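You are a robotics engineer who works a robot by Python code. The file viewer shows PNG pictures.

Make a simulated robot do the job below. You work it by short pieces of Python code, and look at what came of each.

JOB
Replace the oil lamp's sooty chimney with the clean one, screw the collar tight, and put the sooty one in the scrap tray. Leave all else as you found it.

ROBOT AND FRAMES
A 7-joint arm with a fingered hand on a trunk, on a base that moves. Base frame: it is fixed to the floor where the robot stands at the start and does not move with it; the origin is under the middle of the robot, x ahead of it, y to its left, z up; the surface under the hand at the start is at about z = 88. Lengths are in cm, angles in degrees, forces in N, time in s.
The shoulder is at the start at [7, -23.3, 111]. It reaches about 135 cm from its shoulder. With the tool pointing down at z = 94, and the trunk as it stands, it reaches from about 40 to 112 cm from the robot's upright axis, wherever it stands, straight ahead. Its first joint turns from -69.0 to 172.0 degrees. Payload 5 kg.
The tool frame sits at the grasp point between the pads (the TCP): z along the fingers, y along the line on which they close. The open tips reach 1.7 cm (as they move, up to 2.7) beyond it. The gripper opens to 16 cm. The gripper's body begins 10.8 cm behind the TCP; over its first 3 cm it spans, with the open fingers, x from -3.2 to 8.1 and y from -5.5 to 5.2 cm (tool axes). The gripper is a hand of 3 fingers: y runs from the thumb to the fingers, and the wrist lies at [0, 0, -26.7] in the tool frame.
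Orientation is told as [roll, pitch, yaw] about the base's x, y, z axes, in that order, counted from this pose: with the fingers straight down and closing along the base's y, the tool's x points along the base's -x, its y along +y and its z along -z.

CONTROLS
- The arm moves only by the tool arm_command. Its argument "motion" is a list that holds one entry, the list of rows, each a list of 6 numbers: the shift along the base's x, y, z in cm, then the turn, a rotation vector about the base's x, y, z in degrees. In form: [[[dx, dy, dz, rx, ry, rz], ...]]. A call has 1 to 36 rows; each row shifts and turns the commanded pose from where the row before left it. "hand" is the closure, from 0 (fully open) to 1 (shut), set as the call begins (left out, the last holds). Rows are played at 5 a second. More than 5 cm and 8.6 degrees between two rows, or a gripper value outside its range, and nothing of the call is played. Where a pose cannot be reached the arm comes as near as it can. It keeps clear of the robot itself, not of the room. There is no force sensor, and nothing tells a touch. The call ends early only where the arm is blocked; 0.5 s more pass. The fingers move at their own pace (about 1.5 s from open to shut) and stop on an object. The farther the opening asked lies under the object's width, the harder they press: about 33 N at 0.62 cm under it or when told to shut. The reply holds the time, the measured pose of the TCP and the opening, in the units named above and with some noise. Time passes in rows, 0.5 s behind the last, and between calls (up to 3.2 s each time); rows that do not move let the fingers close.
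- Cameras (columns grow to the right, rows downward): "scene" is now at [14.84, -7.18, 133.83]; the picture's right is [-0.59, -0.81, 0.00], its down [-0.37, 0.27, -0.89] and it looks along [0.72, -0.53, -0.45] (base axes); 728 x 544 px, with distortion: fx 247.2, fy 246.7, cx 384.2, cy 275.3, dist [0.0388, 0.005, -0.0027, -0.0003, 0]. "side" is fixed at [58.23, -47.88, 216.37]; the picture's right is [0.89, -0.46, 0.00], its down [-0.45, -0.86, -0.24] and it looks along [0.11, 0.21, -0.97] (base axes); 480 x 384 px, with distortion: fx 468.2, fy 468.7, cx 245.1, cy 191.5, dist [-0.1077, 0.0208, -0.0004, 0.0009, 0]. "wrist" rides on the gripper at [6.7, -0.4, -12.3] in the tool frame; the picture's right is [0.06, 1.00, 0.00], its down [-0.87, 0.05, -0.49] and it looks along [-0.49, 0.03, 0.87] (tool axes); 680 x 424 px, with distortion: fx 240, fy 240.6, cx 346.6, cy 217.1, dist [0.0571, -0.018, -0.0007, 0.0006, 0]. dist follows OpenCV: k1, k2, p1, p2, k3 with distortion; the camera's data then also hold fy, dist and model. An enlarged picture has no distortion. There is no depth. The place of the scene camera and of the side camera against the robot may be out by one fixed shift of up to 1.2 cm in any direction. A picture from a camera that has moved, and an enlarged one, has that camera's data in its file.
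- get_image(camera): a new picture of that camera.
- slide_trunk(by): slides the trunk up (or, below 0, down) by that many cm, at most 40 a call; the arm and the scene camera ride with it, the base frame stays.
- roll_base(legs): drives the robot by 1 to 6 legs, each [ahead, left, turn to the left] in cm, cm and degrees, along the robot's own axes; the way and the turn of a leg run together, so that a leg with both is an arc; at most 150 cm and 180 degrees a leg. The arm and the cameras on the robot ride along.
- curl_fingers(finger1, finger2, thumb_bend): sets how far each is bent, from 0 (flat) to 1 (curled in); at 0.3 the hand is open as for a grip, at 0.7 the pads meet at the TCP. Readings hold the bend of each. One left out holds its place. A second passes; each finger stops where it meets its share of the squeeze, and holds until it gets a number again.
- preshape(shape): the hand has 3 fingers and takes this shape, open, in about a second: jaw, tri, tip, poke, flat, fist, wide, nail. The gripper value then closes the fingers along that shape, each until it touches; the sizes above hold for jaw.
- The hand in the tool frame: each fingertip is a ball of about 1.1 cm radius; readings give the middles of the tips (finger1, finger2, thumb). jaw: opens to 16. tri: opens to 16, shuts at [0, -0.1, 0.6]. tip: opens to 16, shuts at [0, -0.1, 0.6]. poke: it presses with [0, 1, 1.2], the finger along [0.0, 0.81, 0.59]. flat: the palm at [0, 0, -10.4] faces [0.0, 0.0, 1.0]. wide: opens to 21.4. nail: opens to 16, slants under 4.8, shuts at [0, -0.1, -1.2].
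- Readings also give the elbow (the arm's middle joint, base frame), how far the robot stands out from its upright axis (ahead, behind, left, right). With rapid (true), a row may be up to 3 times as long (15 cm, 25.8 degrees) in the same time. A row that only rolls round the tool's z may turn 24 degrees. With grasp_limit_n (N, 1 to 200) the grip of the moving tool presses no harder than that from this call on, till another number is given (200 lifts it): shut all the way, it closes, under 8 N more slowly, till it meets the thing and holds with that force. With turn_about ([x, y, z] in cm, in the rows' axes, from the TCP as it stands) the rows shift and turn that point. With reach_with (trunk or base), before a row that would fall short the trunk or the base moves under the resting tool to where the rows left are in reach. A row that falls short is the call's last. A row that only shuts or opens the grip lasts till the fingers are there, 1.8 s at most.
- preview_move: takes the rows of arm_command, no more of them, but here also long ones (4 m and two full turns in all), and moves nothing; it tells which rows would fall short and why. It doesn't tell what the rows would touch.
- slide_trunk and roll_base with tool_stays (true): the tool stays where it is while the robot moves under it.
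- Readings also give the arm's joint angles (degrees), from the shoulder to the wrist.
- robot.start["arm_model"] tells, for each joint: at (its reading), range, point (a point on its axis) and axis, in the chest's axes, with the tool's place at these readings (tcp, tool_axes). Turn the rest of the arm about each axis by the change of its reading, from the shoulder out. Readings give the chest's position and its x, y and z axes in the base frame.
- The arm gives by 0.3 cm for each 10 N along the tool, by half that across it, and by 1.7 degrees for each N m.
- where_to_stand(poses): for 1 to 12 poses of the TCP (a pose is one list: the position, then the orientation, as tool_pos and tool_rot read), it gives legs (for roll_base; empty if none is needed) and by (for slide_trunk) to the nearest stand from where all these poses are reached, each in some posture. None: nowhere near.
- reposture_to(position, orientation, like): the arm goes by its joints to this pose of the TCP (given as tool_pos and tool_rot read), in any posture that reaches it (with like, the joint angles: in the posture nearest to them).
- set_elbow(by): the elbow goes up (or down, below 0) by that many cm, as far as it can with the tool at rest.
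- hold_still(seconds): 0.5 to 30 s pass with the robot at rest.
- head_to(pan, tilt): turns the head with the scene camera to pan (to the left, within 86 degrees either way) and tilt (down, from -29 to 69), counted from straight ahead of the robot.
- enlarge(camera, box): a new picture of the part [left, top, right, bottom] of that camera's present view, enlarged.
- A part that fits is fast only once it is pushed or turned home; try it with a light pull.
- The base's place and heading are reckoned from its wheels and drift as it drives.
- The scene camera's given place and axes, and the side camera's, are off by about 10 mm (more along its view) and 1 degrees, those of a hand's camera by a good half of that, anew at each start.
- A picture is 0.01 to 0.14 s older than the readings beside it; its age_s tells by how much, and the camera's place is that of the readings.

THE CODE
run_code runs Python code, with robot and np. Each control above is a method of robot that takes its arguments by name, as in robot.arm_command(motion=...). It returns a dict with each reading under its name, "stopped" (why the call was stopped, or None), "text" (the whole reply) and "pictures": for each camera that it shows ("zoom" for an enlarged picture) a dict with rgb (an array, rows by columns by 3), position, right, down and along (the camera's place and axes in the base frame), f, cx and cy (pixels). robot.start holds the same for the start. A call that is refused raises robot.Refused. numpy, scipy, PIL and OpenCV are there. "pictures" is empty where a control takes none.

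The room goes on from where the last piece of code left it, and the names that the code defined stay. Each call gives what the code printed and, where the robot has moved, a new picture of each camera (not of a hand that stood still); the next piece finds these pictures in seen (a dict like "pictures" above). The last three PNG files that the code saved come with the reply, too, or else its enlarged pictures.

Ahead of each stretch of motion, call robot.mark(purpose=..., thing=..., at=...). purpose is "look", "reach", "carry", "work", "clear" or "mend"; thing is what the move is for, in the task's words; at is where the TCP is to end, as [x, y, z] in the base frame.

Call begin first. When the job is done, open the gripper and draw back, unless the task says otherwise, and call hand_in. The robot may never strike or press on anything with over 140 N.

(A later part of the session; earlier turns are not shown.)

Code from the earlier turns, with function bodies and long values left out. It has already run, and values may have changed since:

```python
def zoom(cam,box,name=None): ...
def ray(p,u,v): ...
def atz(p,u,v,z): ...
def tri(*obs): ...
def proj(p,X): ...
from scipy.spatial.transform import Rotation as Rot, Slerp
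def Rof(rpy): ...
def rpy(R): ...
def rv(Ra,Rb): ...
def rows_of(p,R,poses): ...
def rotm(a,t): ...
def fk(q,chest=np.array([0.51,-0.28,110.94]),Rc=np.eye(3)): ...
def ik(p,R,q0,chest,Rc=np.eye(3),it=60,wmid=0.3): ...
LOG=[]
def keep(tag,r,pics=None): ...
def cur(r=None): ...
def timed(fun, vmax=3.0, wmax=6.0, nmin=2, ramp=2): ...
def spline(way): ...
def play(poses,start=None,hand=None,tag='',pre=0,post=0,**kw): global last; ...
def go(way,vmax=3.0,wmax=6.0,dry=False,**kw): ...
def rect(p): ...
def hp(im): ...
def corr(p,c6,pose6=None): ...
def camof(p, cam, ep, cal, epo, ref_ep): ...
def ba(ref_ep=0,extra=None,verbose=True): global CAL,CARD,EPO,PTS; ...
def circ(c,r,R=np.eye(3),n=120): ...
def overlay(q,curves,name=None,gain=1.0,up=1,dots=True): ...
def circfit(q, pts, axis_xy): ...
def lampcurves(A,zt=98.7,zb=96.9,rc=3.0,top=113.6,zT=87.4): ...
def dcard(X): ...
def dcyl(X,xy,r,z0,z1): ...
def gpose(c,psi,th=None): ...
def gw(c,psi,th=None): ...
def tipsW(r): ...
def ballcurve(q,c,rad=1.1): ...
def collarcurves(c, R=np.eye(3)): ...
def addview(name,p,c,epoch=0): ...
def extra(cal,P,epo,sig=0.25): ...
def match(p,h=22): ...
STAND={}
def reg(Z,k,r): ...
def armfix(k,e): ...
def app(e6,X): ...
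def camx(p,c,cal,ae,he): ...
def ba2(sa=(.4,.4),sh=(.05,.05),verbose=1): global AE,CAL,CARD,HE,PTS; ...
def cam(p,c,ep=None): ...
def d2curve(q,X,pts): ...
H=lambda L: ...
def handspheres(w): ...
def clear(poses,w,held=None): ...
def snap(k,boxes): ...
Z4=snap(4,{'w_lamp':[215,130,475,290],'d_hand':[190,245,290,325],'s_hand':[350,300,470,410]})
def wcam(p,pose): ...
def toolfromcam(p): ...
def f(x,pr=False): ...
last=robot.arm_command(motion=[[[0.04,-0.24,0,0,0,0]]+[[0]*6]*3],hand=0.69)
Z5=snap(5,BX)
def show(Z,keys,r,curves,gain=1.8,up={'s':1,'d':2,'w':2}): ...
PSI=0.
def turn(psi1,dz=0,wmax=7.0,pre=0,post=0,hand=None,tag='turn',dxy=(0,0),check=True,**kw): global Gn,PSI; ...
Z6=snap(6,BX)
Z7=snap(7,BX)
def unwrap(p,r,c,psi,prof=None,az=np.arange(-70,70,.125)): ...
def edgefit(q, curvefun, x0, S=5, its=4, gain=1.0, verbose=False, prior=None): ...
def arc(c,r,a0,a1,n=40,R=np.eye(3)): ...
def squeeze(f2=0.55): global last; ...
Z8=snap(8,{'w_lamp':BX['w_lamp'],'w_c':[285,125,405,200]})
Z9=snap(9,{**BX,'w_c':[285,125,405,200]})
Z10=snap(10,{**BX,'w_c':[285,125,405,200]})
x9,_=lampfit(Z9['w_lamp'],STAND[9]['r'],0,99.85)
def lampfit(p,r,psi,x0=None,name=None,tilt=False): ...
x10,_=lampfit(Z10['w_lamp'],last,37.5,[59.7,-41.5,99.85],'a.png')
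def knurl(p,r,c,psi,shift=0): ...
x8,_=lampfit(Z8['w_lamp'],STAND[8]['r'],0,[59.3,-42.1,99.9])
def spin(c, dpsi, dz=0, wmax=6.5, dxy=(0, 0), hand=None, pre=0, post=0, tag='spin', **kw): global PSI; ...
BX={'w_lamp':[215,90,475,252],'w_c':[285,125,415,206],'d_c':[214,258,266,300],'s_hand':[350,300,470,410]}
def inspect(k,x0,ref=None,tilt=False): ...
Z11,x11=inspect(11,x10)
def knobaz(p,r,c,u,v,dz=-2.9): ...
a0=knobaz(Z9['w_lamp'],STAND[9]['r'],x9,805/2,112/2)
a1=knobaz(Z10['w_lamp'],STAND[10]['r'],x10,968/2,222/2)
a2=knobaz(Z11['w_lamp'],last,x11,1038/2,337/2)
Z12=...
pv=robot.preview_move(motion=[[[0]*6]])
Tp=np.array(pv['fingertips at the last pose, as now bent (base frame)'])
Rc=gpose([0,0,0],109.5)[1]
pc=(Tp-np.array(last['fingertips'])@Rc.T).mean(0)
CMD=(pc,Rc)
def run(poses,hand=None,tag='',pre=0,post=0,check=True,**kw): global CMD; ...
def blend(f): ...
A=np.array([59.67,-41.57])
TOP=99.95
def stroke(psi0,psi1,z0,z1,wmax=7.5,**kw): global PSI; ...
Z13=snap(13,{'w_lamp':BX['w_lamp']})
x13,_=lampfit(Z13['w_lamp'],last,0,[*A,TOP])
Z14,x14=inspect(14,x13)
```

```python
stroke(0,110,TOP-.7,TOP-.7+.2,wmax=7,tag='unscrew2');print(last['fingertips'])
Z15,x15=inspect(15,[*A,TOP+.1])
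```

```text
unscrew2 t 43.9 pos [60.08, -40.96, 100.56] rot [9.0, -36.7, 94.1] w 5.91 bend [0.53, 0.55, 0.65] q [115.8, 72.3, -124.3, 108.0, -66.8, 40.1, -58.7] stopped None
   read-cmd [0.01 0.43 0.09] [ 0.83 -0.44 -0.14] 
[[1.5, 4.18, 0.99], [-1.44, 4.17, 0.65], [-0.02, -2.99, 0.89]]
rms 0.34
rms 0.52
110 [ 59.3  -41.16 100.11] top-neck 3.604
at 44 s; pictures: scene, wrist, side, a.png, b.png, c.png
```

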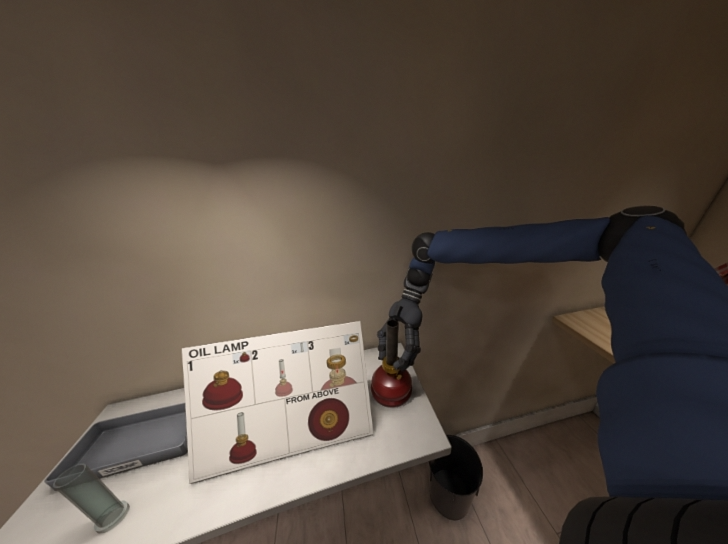

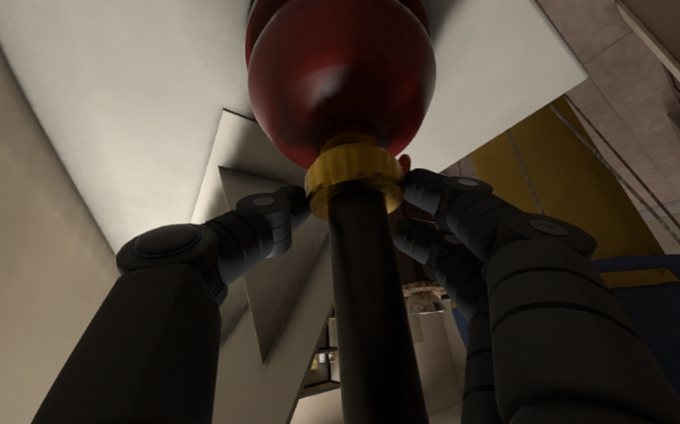

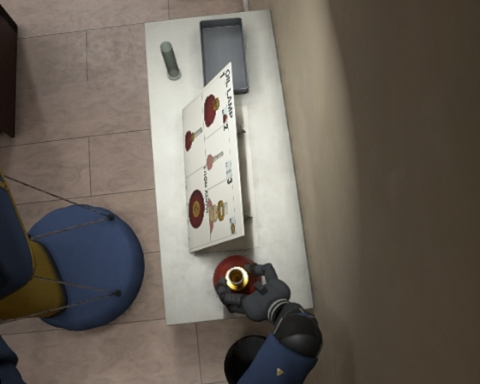

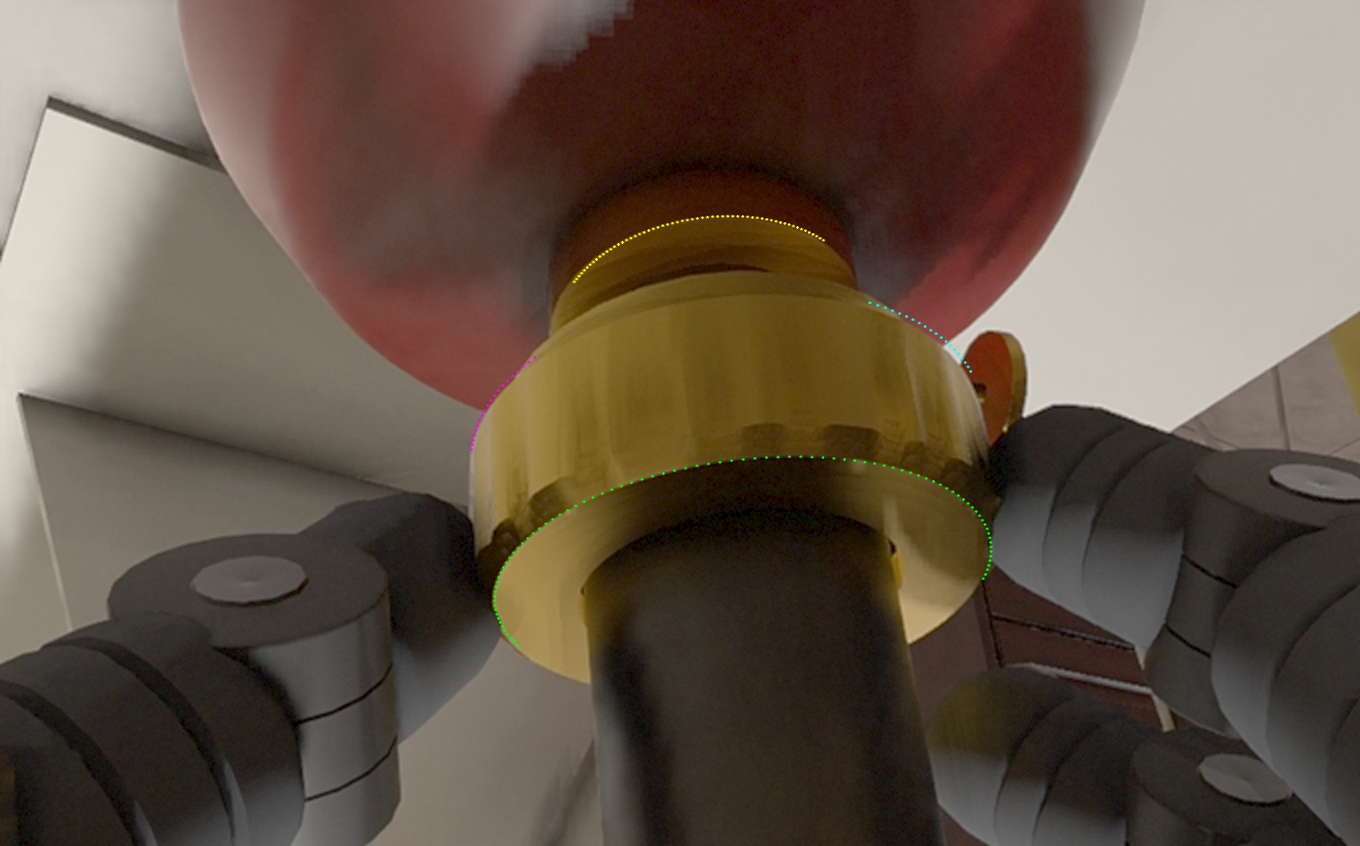

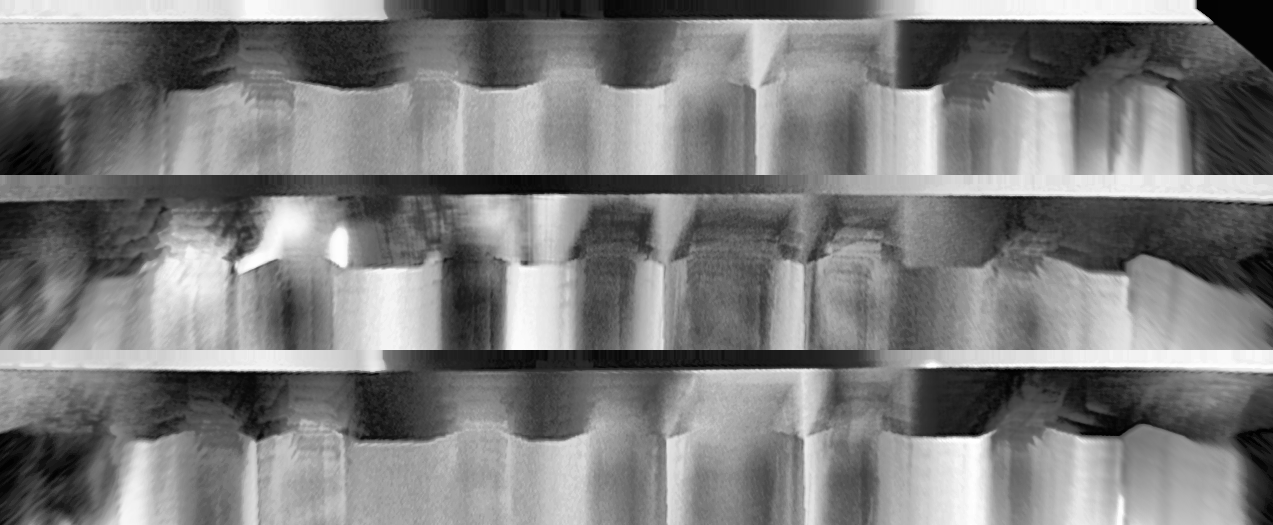

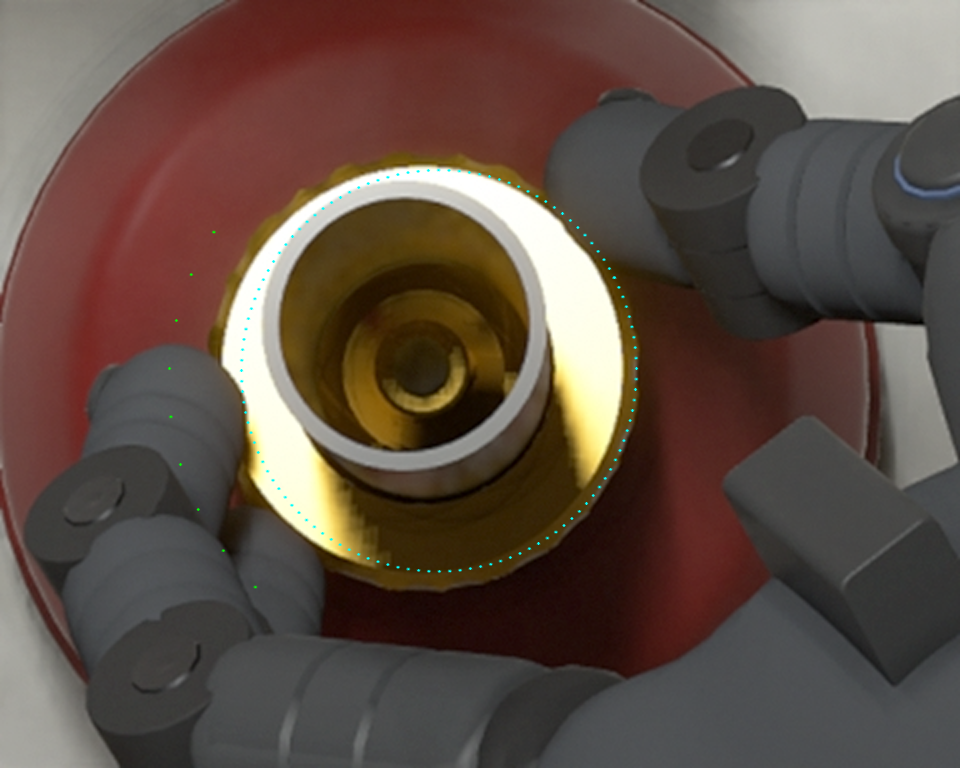

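```python
print(knobaz(Z14['w_lamp'],STAND[14]['r'],x14,737/2,105/2,-2.95),knobaz(Z15['w_lamp'],last,x15,1000/2,388/2,-3.0))
q=cam(Z15['d_c'],'side');print('side: collar',atz(q,424/2,372/2,99.8),'top',atz(q,405/2,326/2,113.97))
q=cam(Z14['d_c'],'side');print('side before: collar',atz(q,472/2,382/2,99.8),'top',atz(q,462/2,317/2,113.97))
Z15['s_c']=zoom('scene',[365,350,415,390]);overlay(Z15['s_c'],[],'c.png',1.8,1)
overlay(Z15['w_c'],[],'a.png',2,2);overlay(Z12['w_c'],[],'b.png',2,2);
```

```text
(np.float64(170.2), np.float64(3.77)) (np.float64(179.1), np.float64(3.71))
side: collar [ 59.11 -41.1   99.8 ] top [ 59.05 -41.26 113.97]
side before: collar [ 59.63 -41.52  99.8 ] top [ 59.7  -41.47 113.97]
at 44 s; pictures: c.png, a.png, b.png
```

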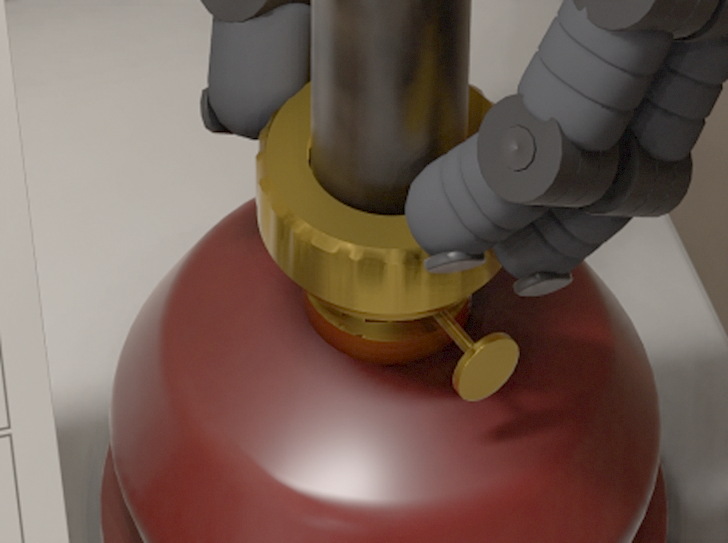

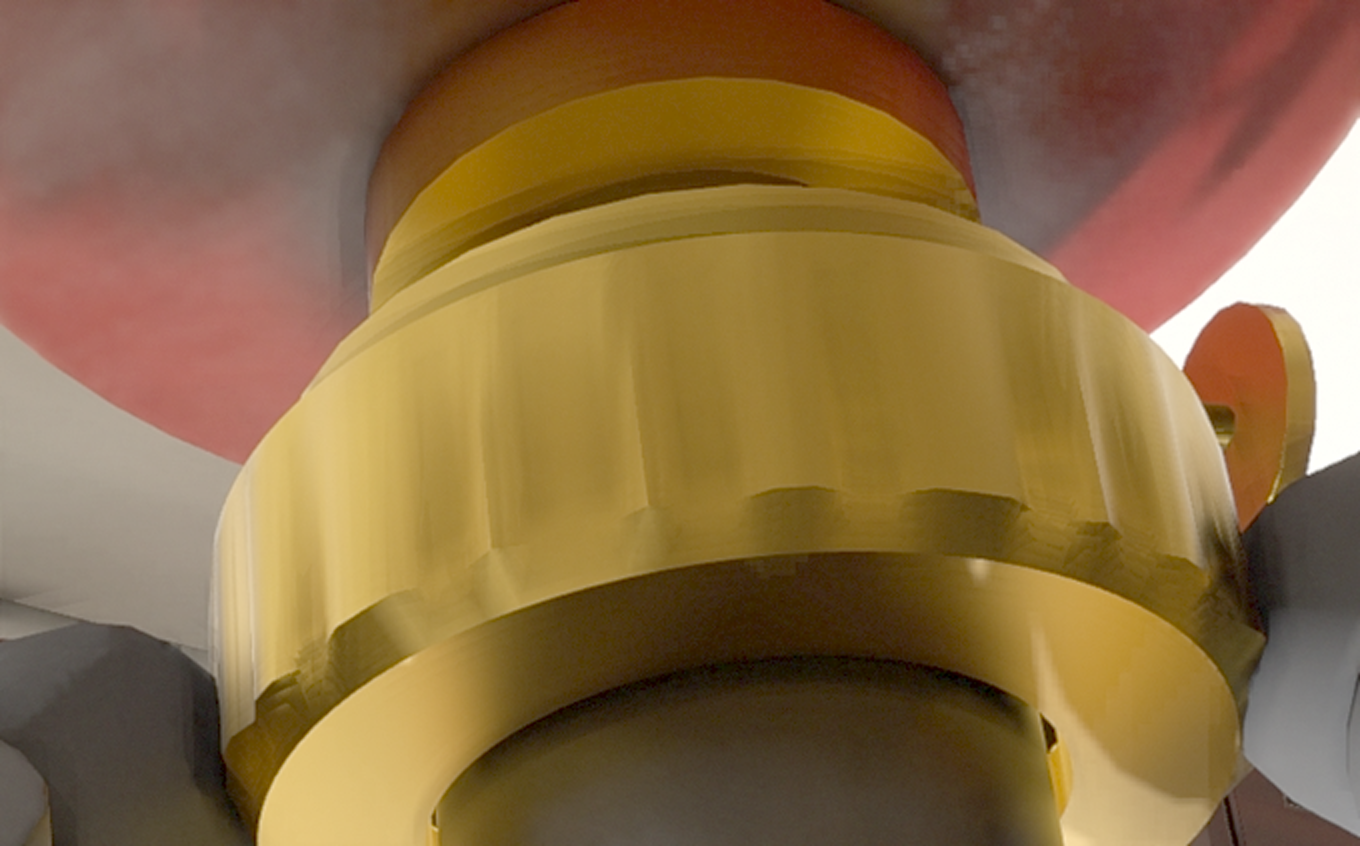

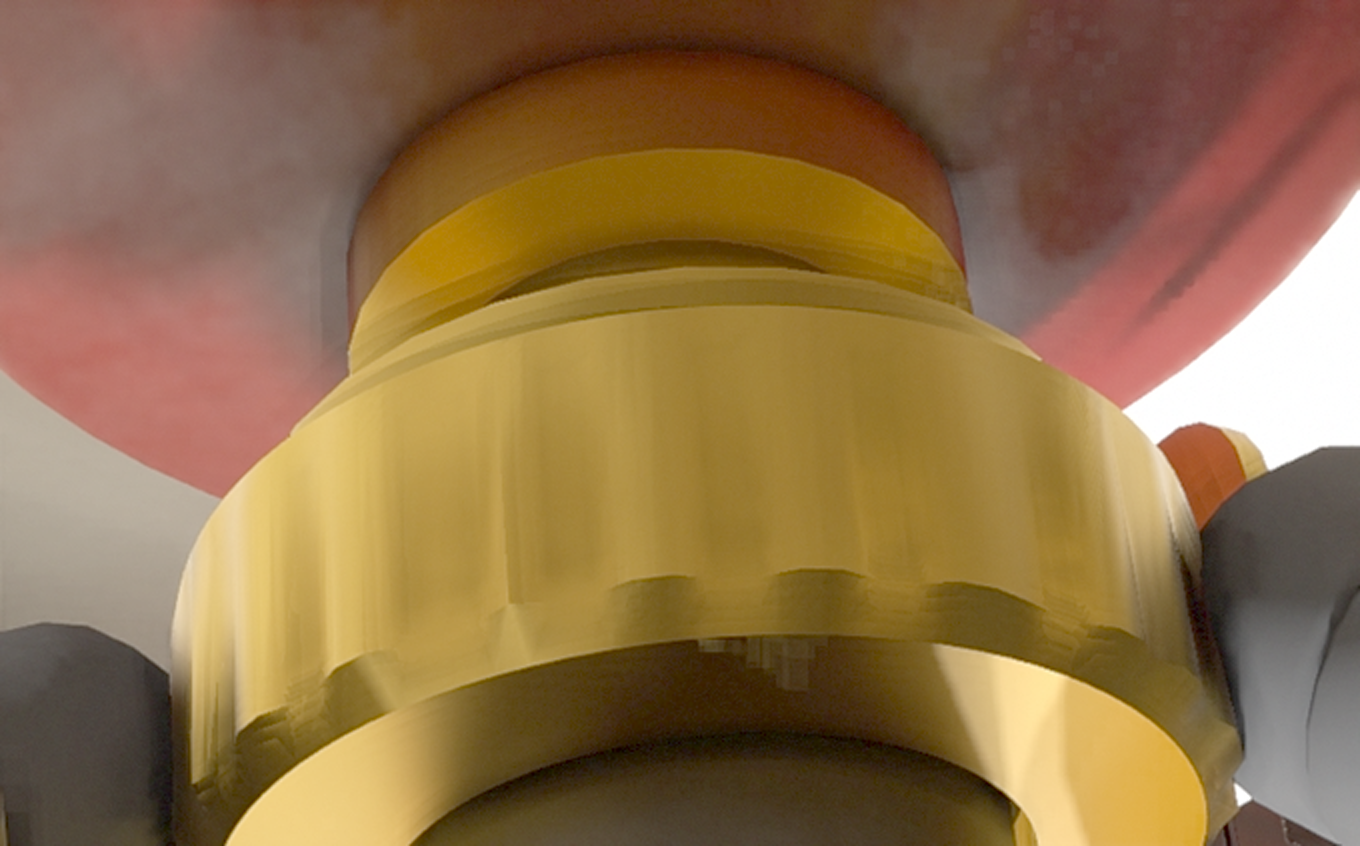

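```python
np.set_printoptions(precision=2,suppress=True,linewidth=160)
for L in LOG:
    ax=np.array(L['chest axes']);p,R=cur(L)
    a,Rf,_,_=fk(L['joint angles'],L['chest position'],ax.T)
    print(f"{L['tag']:10s}",L['chest position'],np.degrees([ax[1,2],ax[2,0],ax[0,1]]),'read-fk',p-a,rv(Rf,R),L['elbow'],L['trunk travel left (down, up)'])
for k,Z in ((4,Z4),(5,Z5),(6,Z6),(7,Z7),(8,Z8),(9,Z9),(10,Z10),(11,Z11),(12,Z12),(13,Z13),(14,Z14),(15,Z15)):
    a,b=toolfromcam(Z['w_lamp']);p,R=cur(STAND[k]['r']);print(k,'cam-read',a-p,rv(R,b),'cam',a)
print(CMD[0],rpy(CMD[1]))
```

```text
start      [0.51, -0.28, 110.94] [0.15 0.21 0.  ] read-fk [ 0.34 -0.26 -0.31] [ 0.17  0.24 -0.03] [39.7, -39.6, 153.9] [-50.0, 44.0]
trunk      [0.57, -0.33, 132.81] [0.15 0.25 0.  ] read-fk [ 0.33 -0.29 -0.36] [ 0.12  0.24 -0.11] [48.53, -42.31, 165.17] [-72.0, 22.0]
app1       [0.25, -0.5, 133.05] [0.18 0.15 0.  ] read-fk [ 0.48 -0.26 -0.35] [0.19 0.25 0.04] [26.37, -41.59, 182.92] [-72.0, 22.0]
app2       [0.34, -0.72, 132.7] [ 0.33  0.12 -0.01] read-fk [ 0.29 -0.27 -0.25] [0.13 0.09 0.05] [18.89, -77.64, 141.32] [-72.0, 22.0]
at collar  [0.22, -0.63, 132.68] [0.33 0.13 0.  ] read-fk [ 0.38 -0.39 -0.37] [ 0.15  0.18 -0.  ] [17.16, -78.55, 135.7] [-72.0, 22.0]
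grip1      [0.33, -0.86, 132.65] [ 0.36  0.13 -0.01] read-fk [ 0.2  -0.24 -0.51] [ 0.19  0.18 -0.05] [16.14, -78.76, 135.66] [-72.0, 22.0]
turn       [0.3, -0.87, 132.65] [0.36 0.11 0.  ] read-fk [ 0.29 -0.23 -0.35] [ 0.08  0.1  -0.15] [7.56, -79.6, 130.94] [-72.0, 22.0]
turn       [0.42, -0.72, 132.95] [0.33 0.21 0.01] read-fk [ 0.3  -0.25 -0.4 ] [ 0.14  0.29 -0.12] [24.65, -76.82, 139.07] [-72.0, 22.0]
back       [0.28, -0.71, 132.85] [0.32 0.13 0.  ] read-fk [ 0.38 -0.11 -0.23] [0.2  0.31 0.07] [16.1, -78.82, 135.34] [-72.0, 22.0]
squeeze    [0.3, -0.85, 132.96] [ 0.37  0.1  -0.02] read-fk [ 0.3  -0.08 -0.43] [0.16 0.13 0.03] [16.41, -78.97, 135.38] [-72.0, 22.0]
turn       [0.38, -0.81, 132.84] [ 0.34  0.16 -0.01] read-fk [ 0.29 -0.19 -0.26] [0.19 0.2  0.01] [7.28, -79.58, 131.25] [-72.0, 22.0]
spin       [0.42, -0.8, 132.85] [0.34 0.18 0.01] read-fk [ 0.23 -0.11 -0.22] [ 0.15  0.16 -0.21] [12.66, -79.25, 133.59] [-72.0, 22.0]
spin       [0.69, -0.62, 132.55] [ 0.32  0.26 -0.01] read-fk [ 0.13 -0.24 -0.47] [ 0.04  0.27 -0.02] [26.02, -75.85, 139.42] [-72.0, 22.0]
back       [0.32, -0.68, 132.57] [ 0.32  0.14 -0.01] read-fk [ 0.39 -0.26 -0.22] [ 0.19  0.24 -0.03] [16.94, -79.13, 135.15] [-71.6, 22.4]
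squeeze    [0.15, -0.81, 132.7] [ 0.34  0.1  -0.02] read-fk [ 0.35 -0.26 -0.5 ] [0.15 0.17 0.04] [16.94, -79.13, 135.15] [-71.6, 22.4]
unscrew2   [0.54, -0.74, 132.75] [0.27 0.21 0.  ] read-fk [ 0.27  0.   -0.47] [ 0.13  0.17 -0.09] [25.89, -75.81, 139.72] [-71.6, 22.4]
4 cam-read [ 0.1  -0.06  0.05] [ 0.01 -0.18  0.01] cam [ 59.7  -42.21 100.26]
5 cam-read [ 0.07 -0.1   0.24] [-0.17 -0.11 -0.08] cam [ 59.64 -42.58 100.21]
6 cam-read [0.09 0.02 0.11] [ 0.19 -0.05 -0.01] cam [ 59.79 -42.34 100.26]
7 cam-read [ 0.04  0.15 -0.02] [0.14 0.03 0.15] cam [ 59.65 -41.89 100.16]
8 cam-read [ 0.01 -0.15 -0.01] [ 0.   -0.31 -0.06] cam [ 59.76 -42.57 100.05]
9 cam-read [-0.1  -0.07  0.12] [ 0.14 -0.09  0.04] cam [ 59.63 -42.7  100.24]
10 cam-read [ 0.14  0.04 -0.03] [ 0.06 -0.2  -0.03] cam [ 59.97 -42.22 100.06]
11 cam-read [ 0.18 -0.08  0.13] [ 0.1  -0.07  0.11] cam [ 60.3  -41.96 100.22]
12 cam-read [-0.05  0.    0.18] [ 0.18 -0.06 -0.03] cam [ 60.24 -41.44 100.23]
13 cam-read [-0.02 -0.16 -0.04] [-0.06 -0.11  0.06] cam [ 59.73 -42.2  100.35]
14 cam-read [ 0.06 -0.02  0.1 ] [ 0.01 -0.02 -0.03] cam [ 59.6  -42.26 100.49]
15 cam-read [ 0.1  -0.03  0.21] [0.14 0.17 0.09] cam [ 60.18 -40.99 100.77]
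[ 60.07 -41.39 100.47] [  9.62 -35.9   93.88]
at 44 s; pictures: none, as the robot has not moved
```

```python
def intool(r,x): p,R=cur(r);return R.T@(np.array(x[:3])-p)
for k,x in ((13,x13),(14,x14),(15,x15),(8,x8),(9,x9)): print(k,intool(STAND[k]['r'],x))
A=np.array([59.17,-41.12]);TOP=100.0;MP=np.array([0.72,0.1,0.75])
for a in (5,10,15,114): print(a,clear([gpose([*A,TOP-.7],a)],7.2))
robot.mark(purpose='work',thing='collar',at=list(map(float,gpose([*A,TOP-.7],114)[0])))
stroke(110,10,TOP-.75,TOP-.75,wmax=8.2,hand=0.545,pre=2,tag='back',grasp_limit_n=16)
Z16=snap(16,{'w_lamp':BX['w_lamp']});x16,_=lampfit(Z16['w_lamp'],last,PSI,[*A,TOP]);t16=intool(last,x16);print('collar top in tool',t16,'wanted',MP+.7*CMD[1][2])
squeeze()
Z17,x17=inspect(17,x16);print(intool(last,x17))
```

```text
13 [0.52 0.57 0.12]
14 [0.48 0.76 0.42]
15 [0.39 0.74 0.4 ]
8 [ 0.54  0.23 -0.28]
9 [ 0.54  0.43 -0.01]
5 {'card': (1.5, 0), 'wall': (17.3, 0), 'chim': (1.7, 0), 'collar': (0.6, 0), 'body': (2.7, 0), 'knob': (4.2, 0), 'clean': (55.5, 0), 'table': (9.8, 0)}
10 {'card': (1.8, 0), 'wall': (17.0, 0), 'chim': (1.7, 0), 'collar': (0.6, 0), 'body': (2.7, 0), 'knob': (3.9, 0), 'clean': (55.6, 0), 'table': (9.8, 0)}
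15 {'card': (2.0, 0), 'wall': (16.6, 0), 'chim': (1.7, 0), 'collar': (0.6, 0), 'body': (2.7, 0), 'knob': (3.7, 0), 'clean': (55.6, 0), 'table': (9.8, 0)}
114 {'card': (8.1, 0), 'wall': (3.2, 0), 'chim': (1.7, 0), 'collar': (0.6, 0), 'body': (2.7, 0), 'knob': (1.7, 0), 'clean': (59.2, 0), 'table': (9.8, 0)}
back t 48.5 pos [59.17, -41.25, 100.22] rot [9.3, -36.2, -6.0] w 7.34 bend [0.52, 0.52, 0.52] q [109.8, 87.8, -115.2, 141.7, -56.6, -28.4, 47.8] stopped None
   read-cmd [-0.13  0.11 -0.04] [-0.29 -0.27 -0.07] 
rms 0.6
rms 0.26
10 [ 58.88 -40.82 100.04] top-neck 3.679
collar top in tool [0.38 0.4  0.01] wanted [0.31 0.19 0.19]
squeeze t 49.7 [0.54, 0.55, 0.62] [[1.5, 4.01, 0.9], [-1.48, 4.1, 0.73], [0.01, -3.24, 0.57]] w 5.99 pinch [ 58.95 -41.01  99.32] z [ 99.23 101.13  99.41] sep 7.41 None
rms 0.47
rms 0.26
10 [ 58.82 -40.93 100.1 ] top-neck 3.656
[0.4  0.56 0.05]
at 50 s; pictures: scene, wrist, side, a.png, b.png, c.png
```

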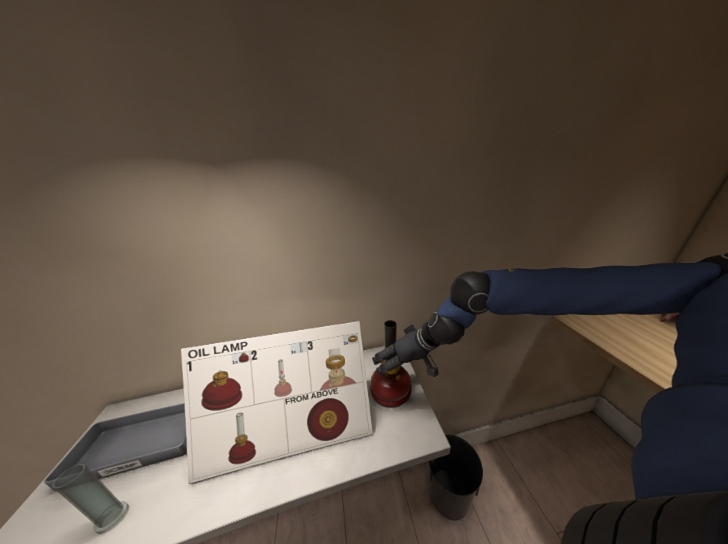

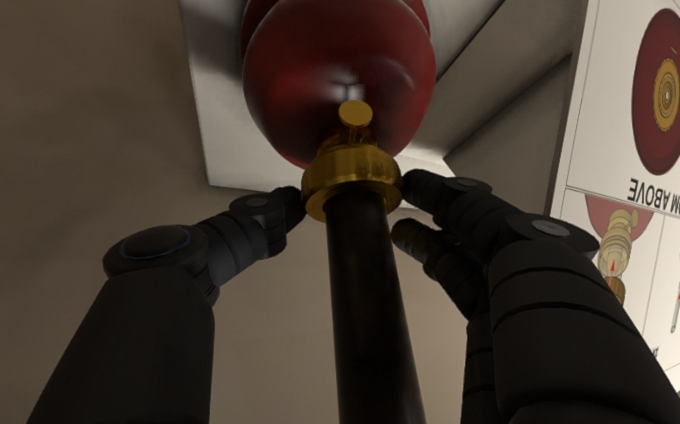

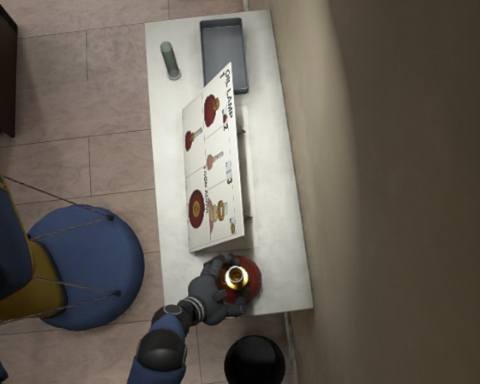

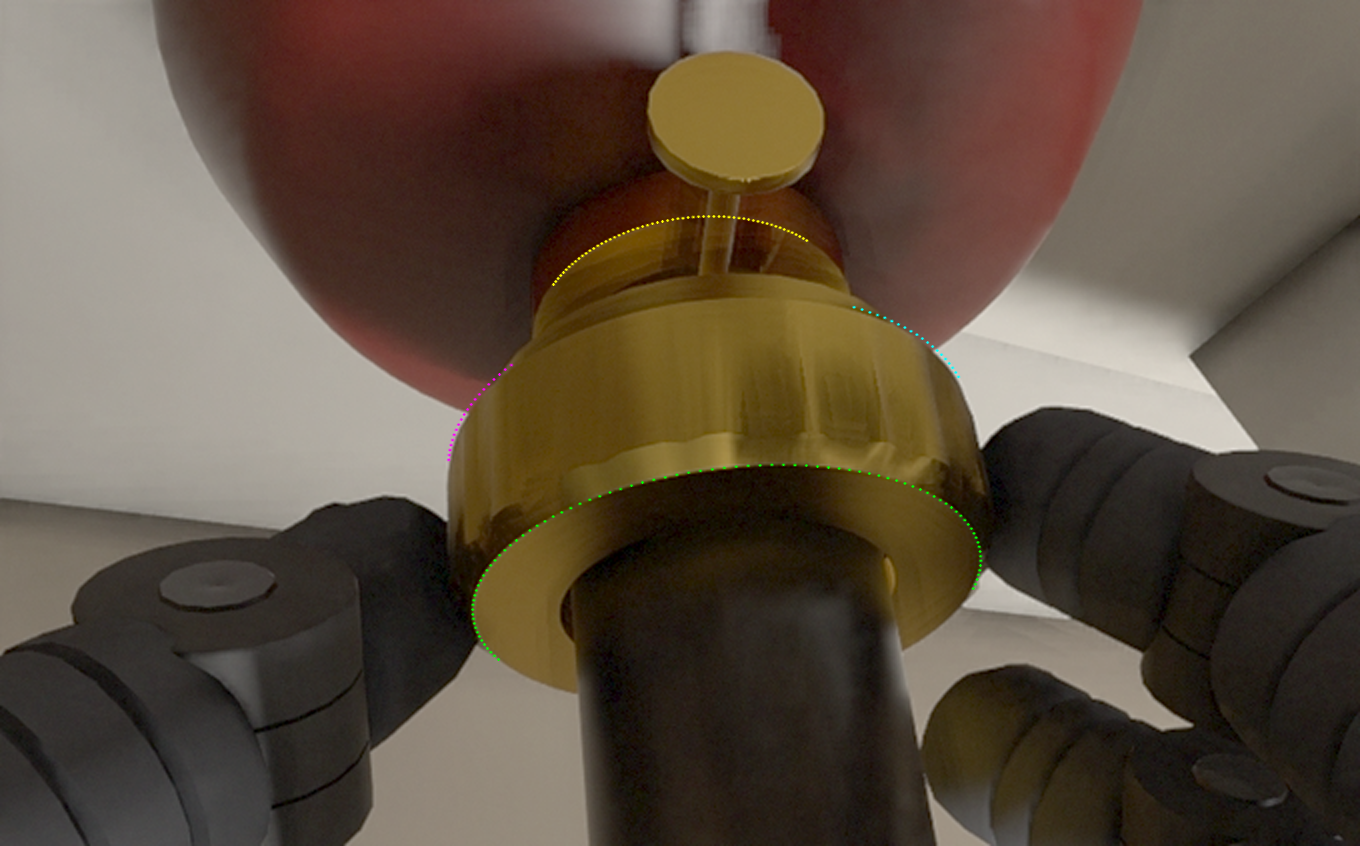

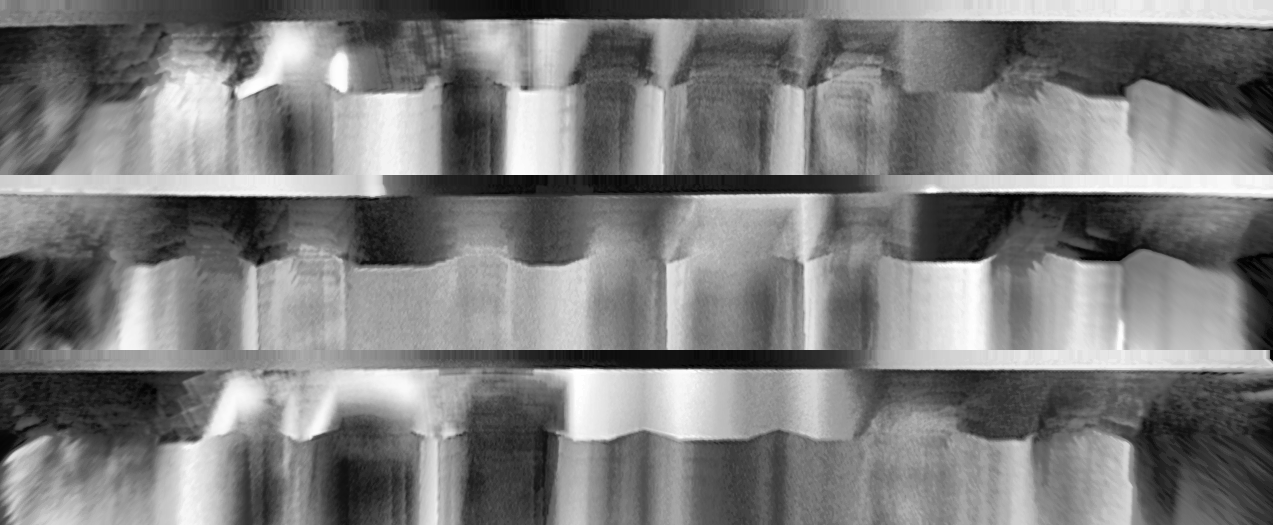

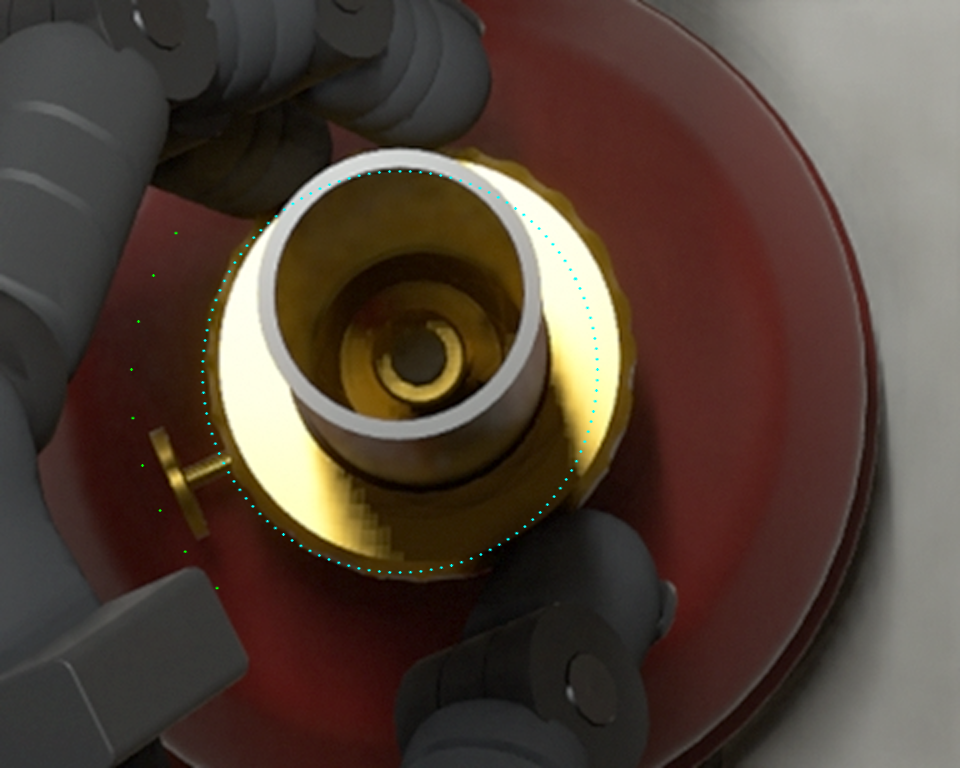

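```python
def fwd(psi): return np.array([np.cos(np.radians(psi)),np.sin(np.radians(psi)),0])
def twist(c,dpsi,dz=0,wmax=7,tail=[],**kw):
    global PSI
    p,R=CMD;c=np.array([c[0],c[1],p[2]])
    def f(s):
        Q=Rot.from_euler('z',dpsi*s,degrees=True).as_matrix();return c+Q@(p-c)+np.array([0,0,dz*s]),Q@R
    ps=timed(f,3,wmax)
    for d in tail: ps.append((ps[-1][0]+np.array(d,float),ps[-1][1]))
    r=run(ps,**kw);PSI+=dpsi;print('   psi',PSI,r['fingertips']);return r
ax=CMD[0]+CMD[1]@t16+.12*fwd(PSI);print('axis',ax)
robot.mark(purpose='work',thing='collar',at=list(map(float,gpose([*ax[:2],TOP-.5],114)[0])))
twist(ax,104,dz=0.03,tail=[[0,0,0],[0,0,.25]],tag='unscrew3')
GAP=3.75;Z18,x18=inspect(18,[*A,TOP+.3]);print(intool(last,x18));overlay(Z18['w_c'],[],'a.png',2,2);
```

```text
axis [ 59.13 -40.91 100.08]
unscrew3 t 53.9 pos [59.77, -40.7, 100.46] rot [9.0, -36.1, 98.1] w 5.99 bend [0.55, 0.55, 0.62] q [115.7, 70.7, -124.5, 108.0, -68.1, 40.3, -61.7] stopped None
   read-cmd [ 0.25 -0.07 -0.08] [ 0.27 -0.47 -0.14] 
   psi 114 [[1.48, 4.06, 0.8], [-1.49, 3.99, 0.69], [0.03, -3.29, 0.78]]
rms 0.29
rms 0.28
114 [ 59.37 -41.13 100.24] top-neck 3.747
[0.43 0.46 0.03]
at 54 s; pictures: scene, wrist, side, b.png, c.png, a.png
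```

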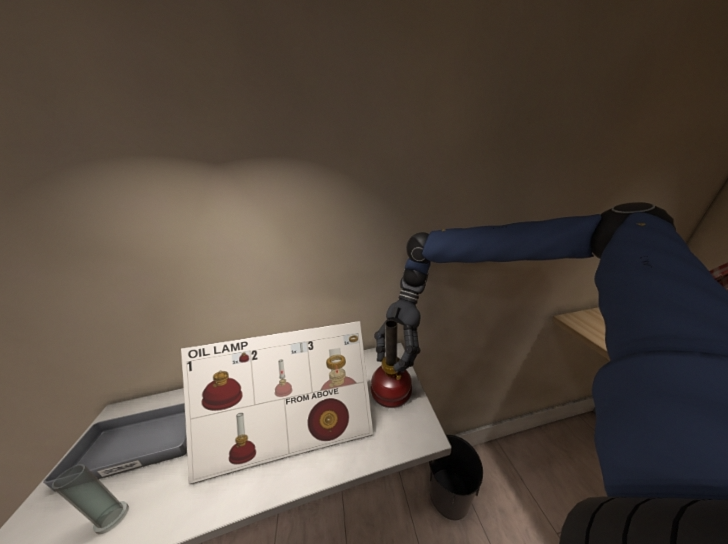

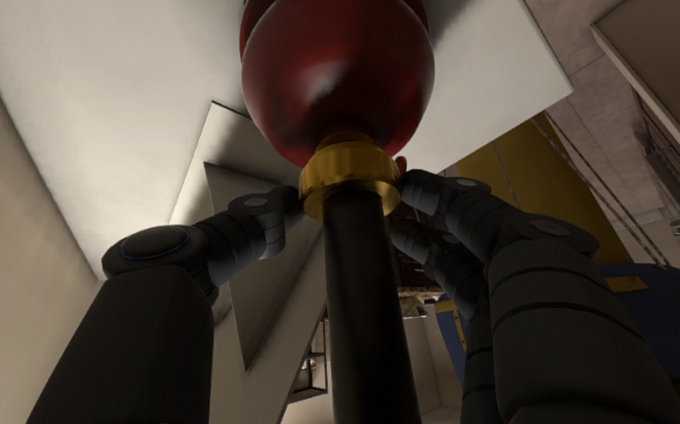

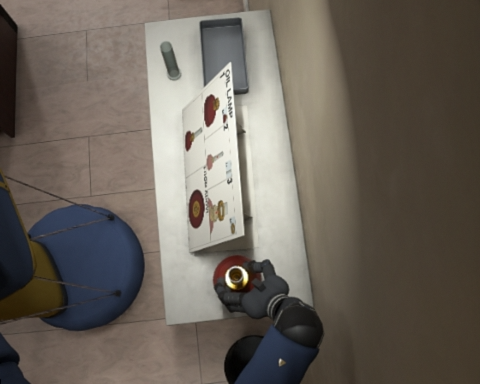

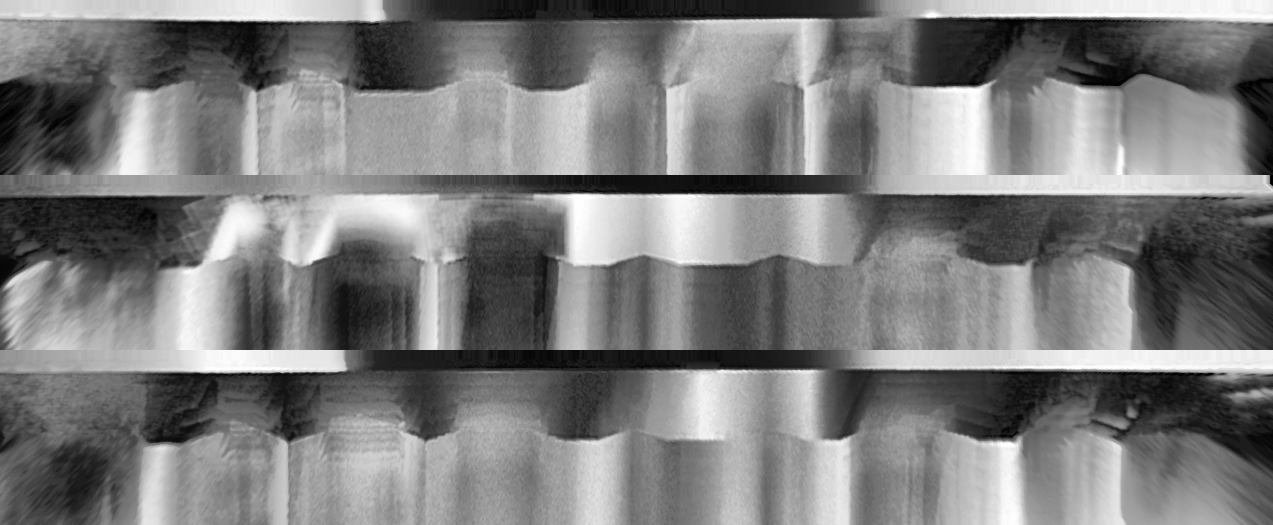

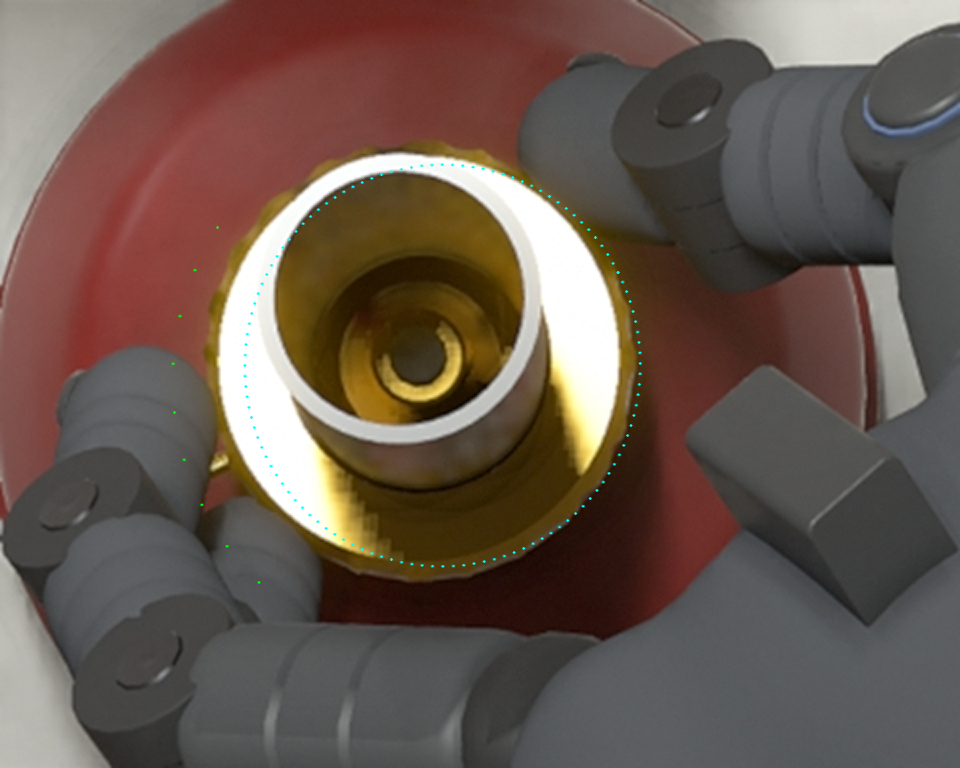

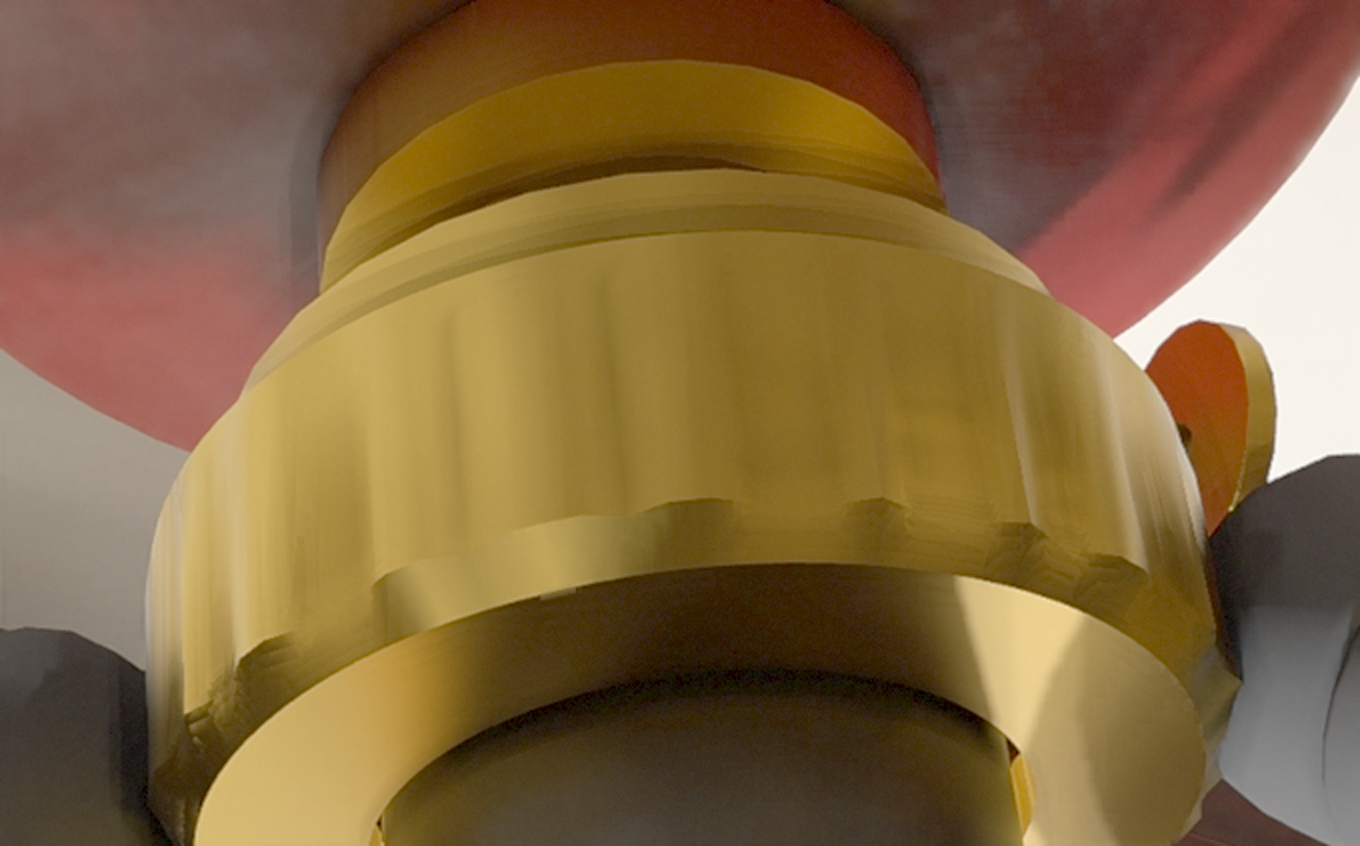

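```python
A=np.array([59.13,-40.95]);TOP=100.17
def regrip(psi1,z,k,limit=None,wmax=8.2):
    kw={} if limit is None else dict(grasp_limit_n=limit)
    stroke(PSI,psi1,z,z,wmax=wmax,hand=0.545,pre=1,tag='back',**kw)
    Z=snap(k,{'w_lamp':BX['w_lamp']});x,g=lampfit(Z['w_lamp'],last,PSI,[*A,TOP]);t=intool(last,x)
    print('collar top in tool',t,'wanted',MP+.7*CMD[1][2]);return t,x,g
robot.mark(purpose='work',thing='collar',at=list(map(float,gpose([*A,TOP-.5],114)[0])))
MP=np.array([0.72,0.2,0.7])
t19,x19,g19=regrip(10,TOP-.72,19)
ax=CMD[0]+CMD[1]@t19+.12*fwd(PSI);print('axis',ax)
assert np.linalg.norm(ax[:2]-A)<.35
squeeze();Z20,x20=inspect(20,x19)
twist(ax,104,dz=0.03,tail=[[0,0,0],[0,0,.3]],tag='unscrew4')
GAP=3.85;Z21,x21=inspect(21,[*A,TOP+.3]);print(intool(last,x21));overlay(Z21['w_c'],[],'a.png',2,2);
```

```text
back t 57.5 pos [59.14, -41.29, 100.37] rot [9.7, -36.2, -6.4] w 7.35 bend [0.52, 0.52, 0.52] q [111.0, 87.8, -116.1, 141.9, -56.8, -28.3, 48.5] stopped None
   read-cmd [-0.15 -0.01 -0.03] [ 0.03 -0.3  -0.23] 
rms 0.43
rms 0.29
10 [ 58.82 -40.97 100.16] top-neck 3.744
collar top in tool [0.42 0.29 0.01] wanted [0.31 0.29 0.14]
axis [ 59.08 -40.94 100.19]
squeeze t 58.6 [0.55, 0.55, 0.62] [[1.55, 3.97, 0.9], [-1.51, 4.12, 0.59], [0.06, -3.41, 0.88]] w 6.03 pinch [ 59.14 -40.94  99.29] z [ 99.34 101.41  99.25] sep 7.53 None
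rms 0.33
rms 0.28
10 [ 58.9  -40.93 100.22] top-neck 3.75
unscrew4 t 62.7 pos [59.59, -40.61, 100.44] rot [9.0, -36.2, 98.1] w 6.03 bend [0.55, 0.55, 0.62] q [114.6, 71.1, -122.9, 108.2, -68.9, 40.1, -61.9] stopped None
   read-cmd [ 0.22  0.05 -0.29] [ 0.37 -0.46 -0.14] 
   psi 114 [[1.64, 3.91, 0.77], [-1.51, 4.12, 0.59], [0.03, -3.41, 0.74]]
rms 0.28
rms 0.21
114 [ 59.37 -41.11 100.18] top-neck 3.821
[ 0.53  0.3  -0.02]
at 63 s; pictures: scene, wrist, side, b.png, c.png, a.png
```

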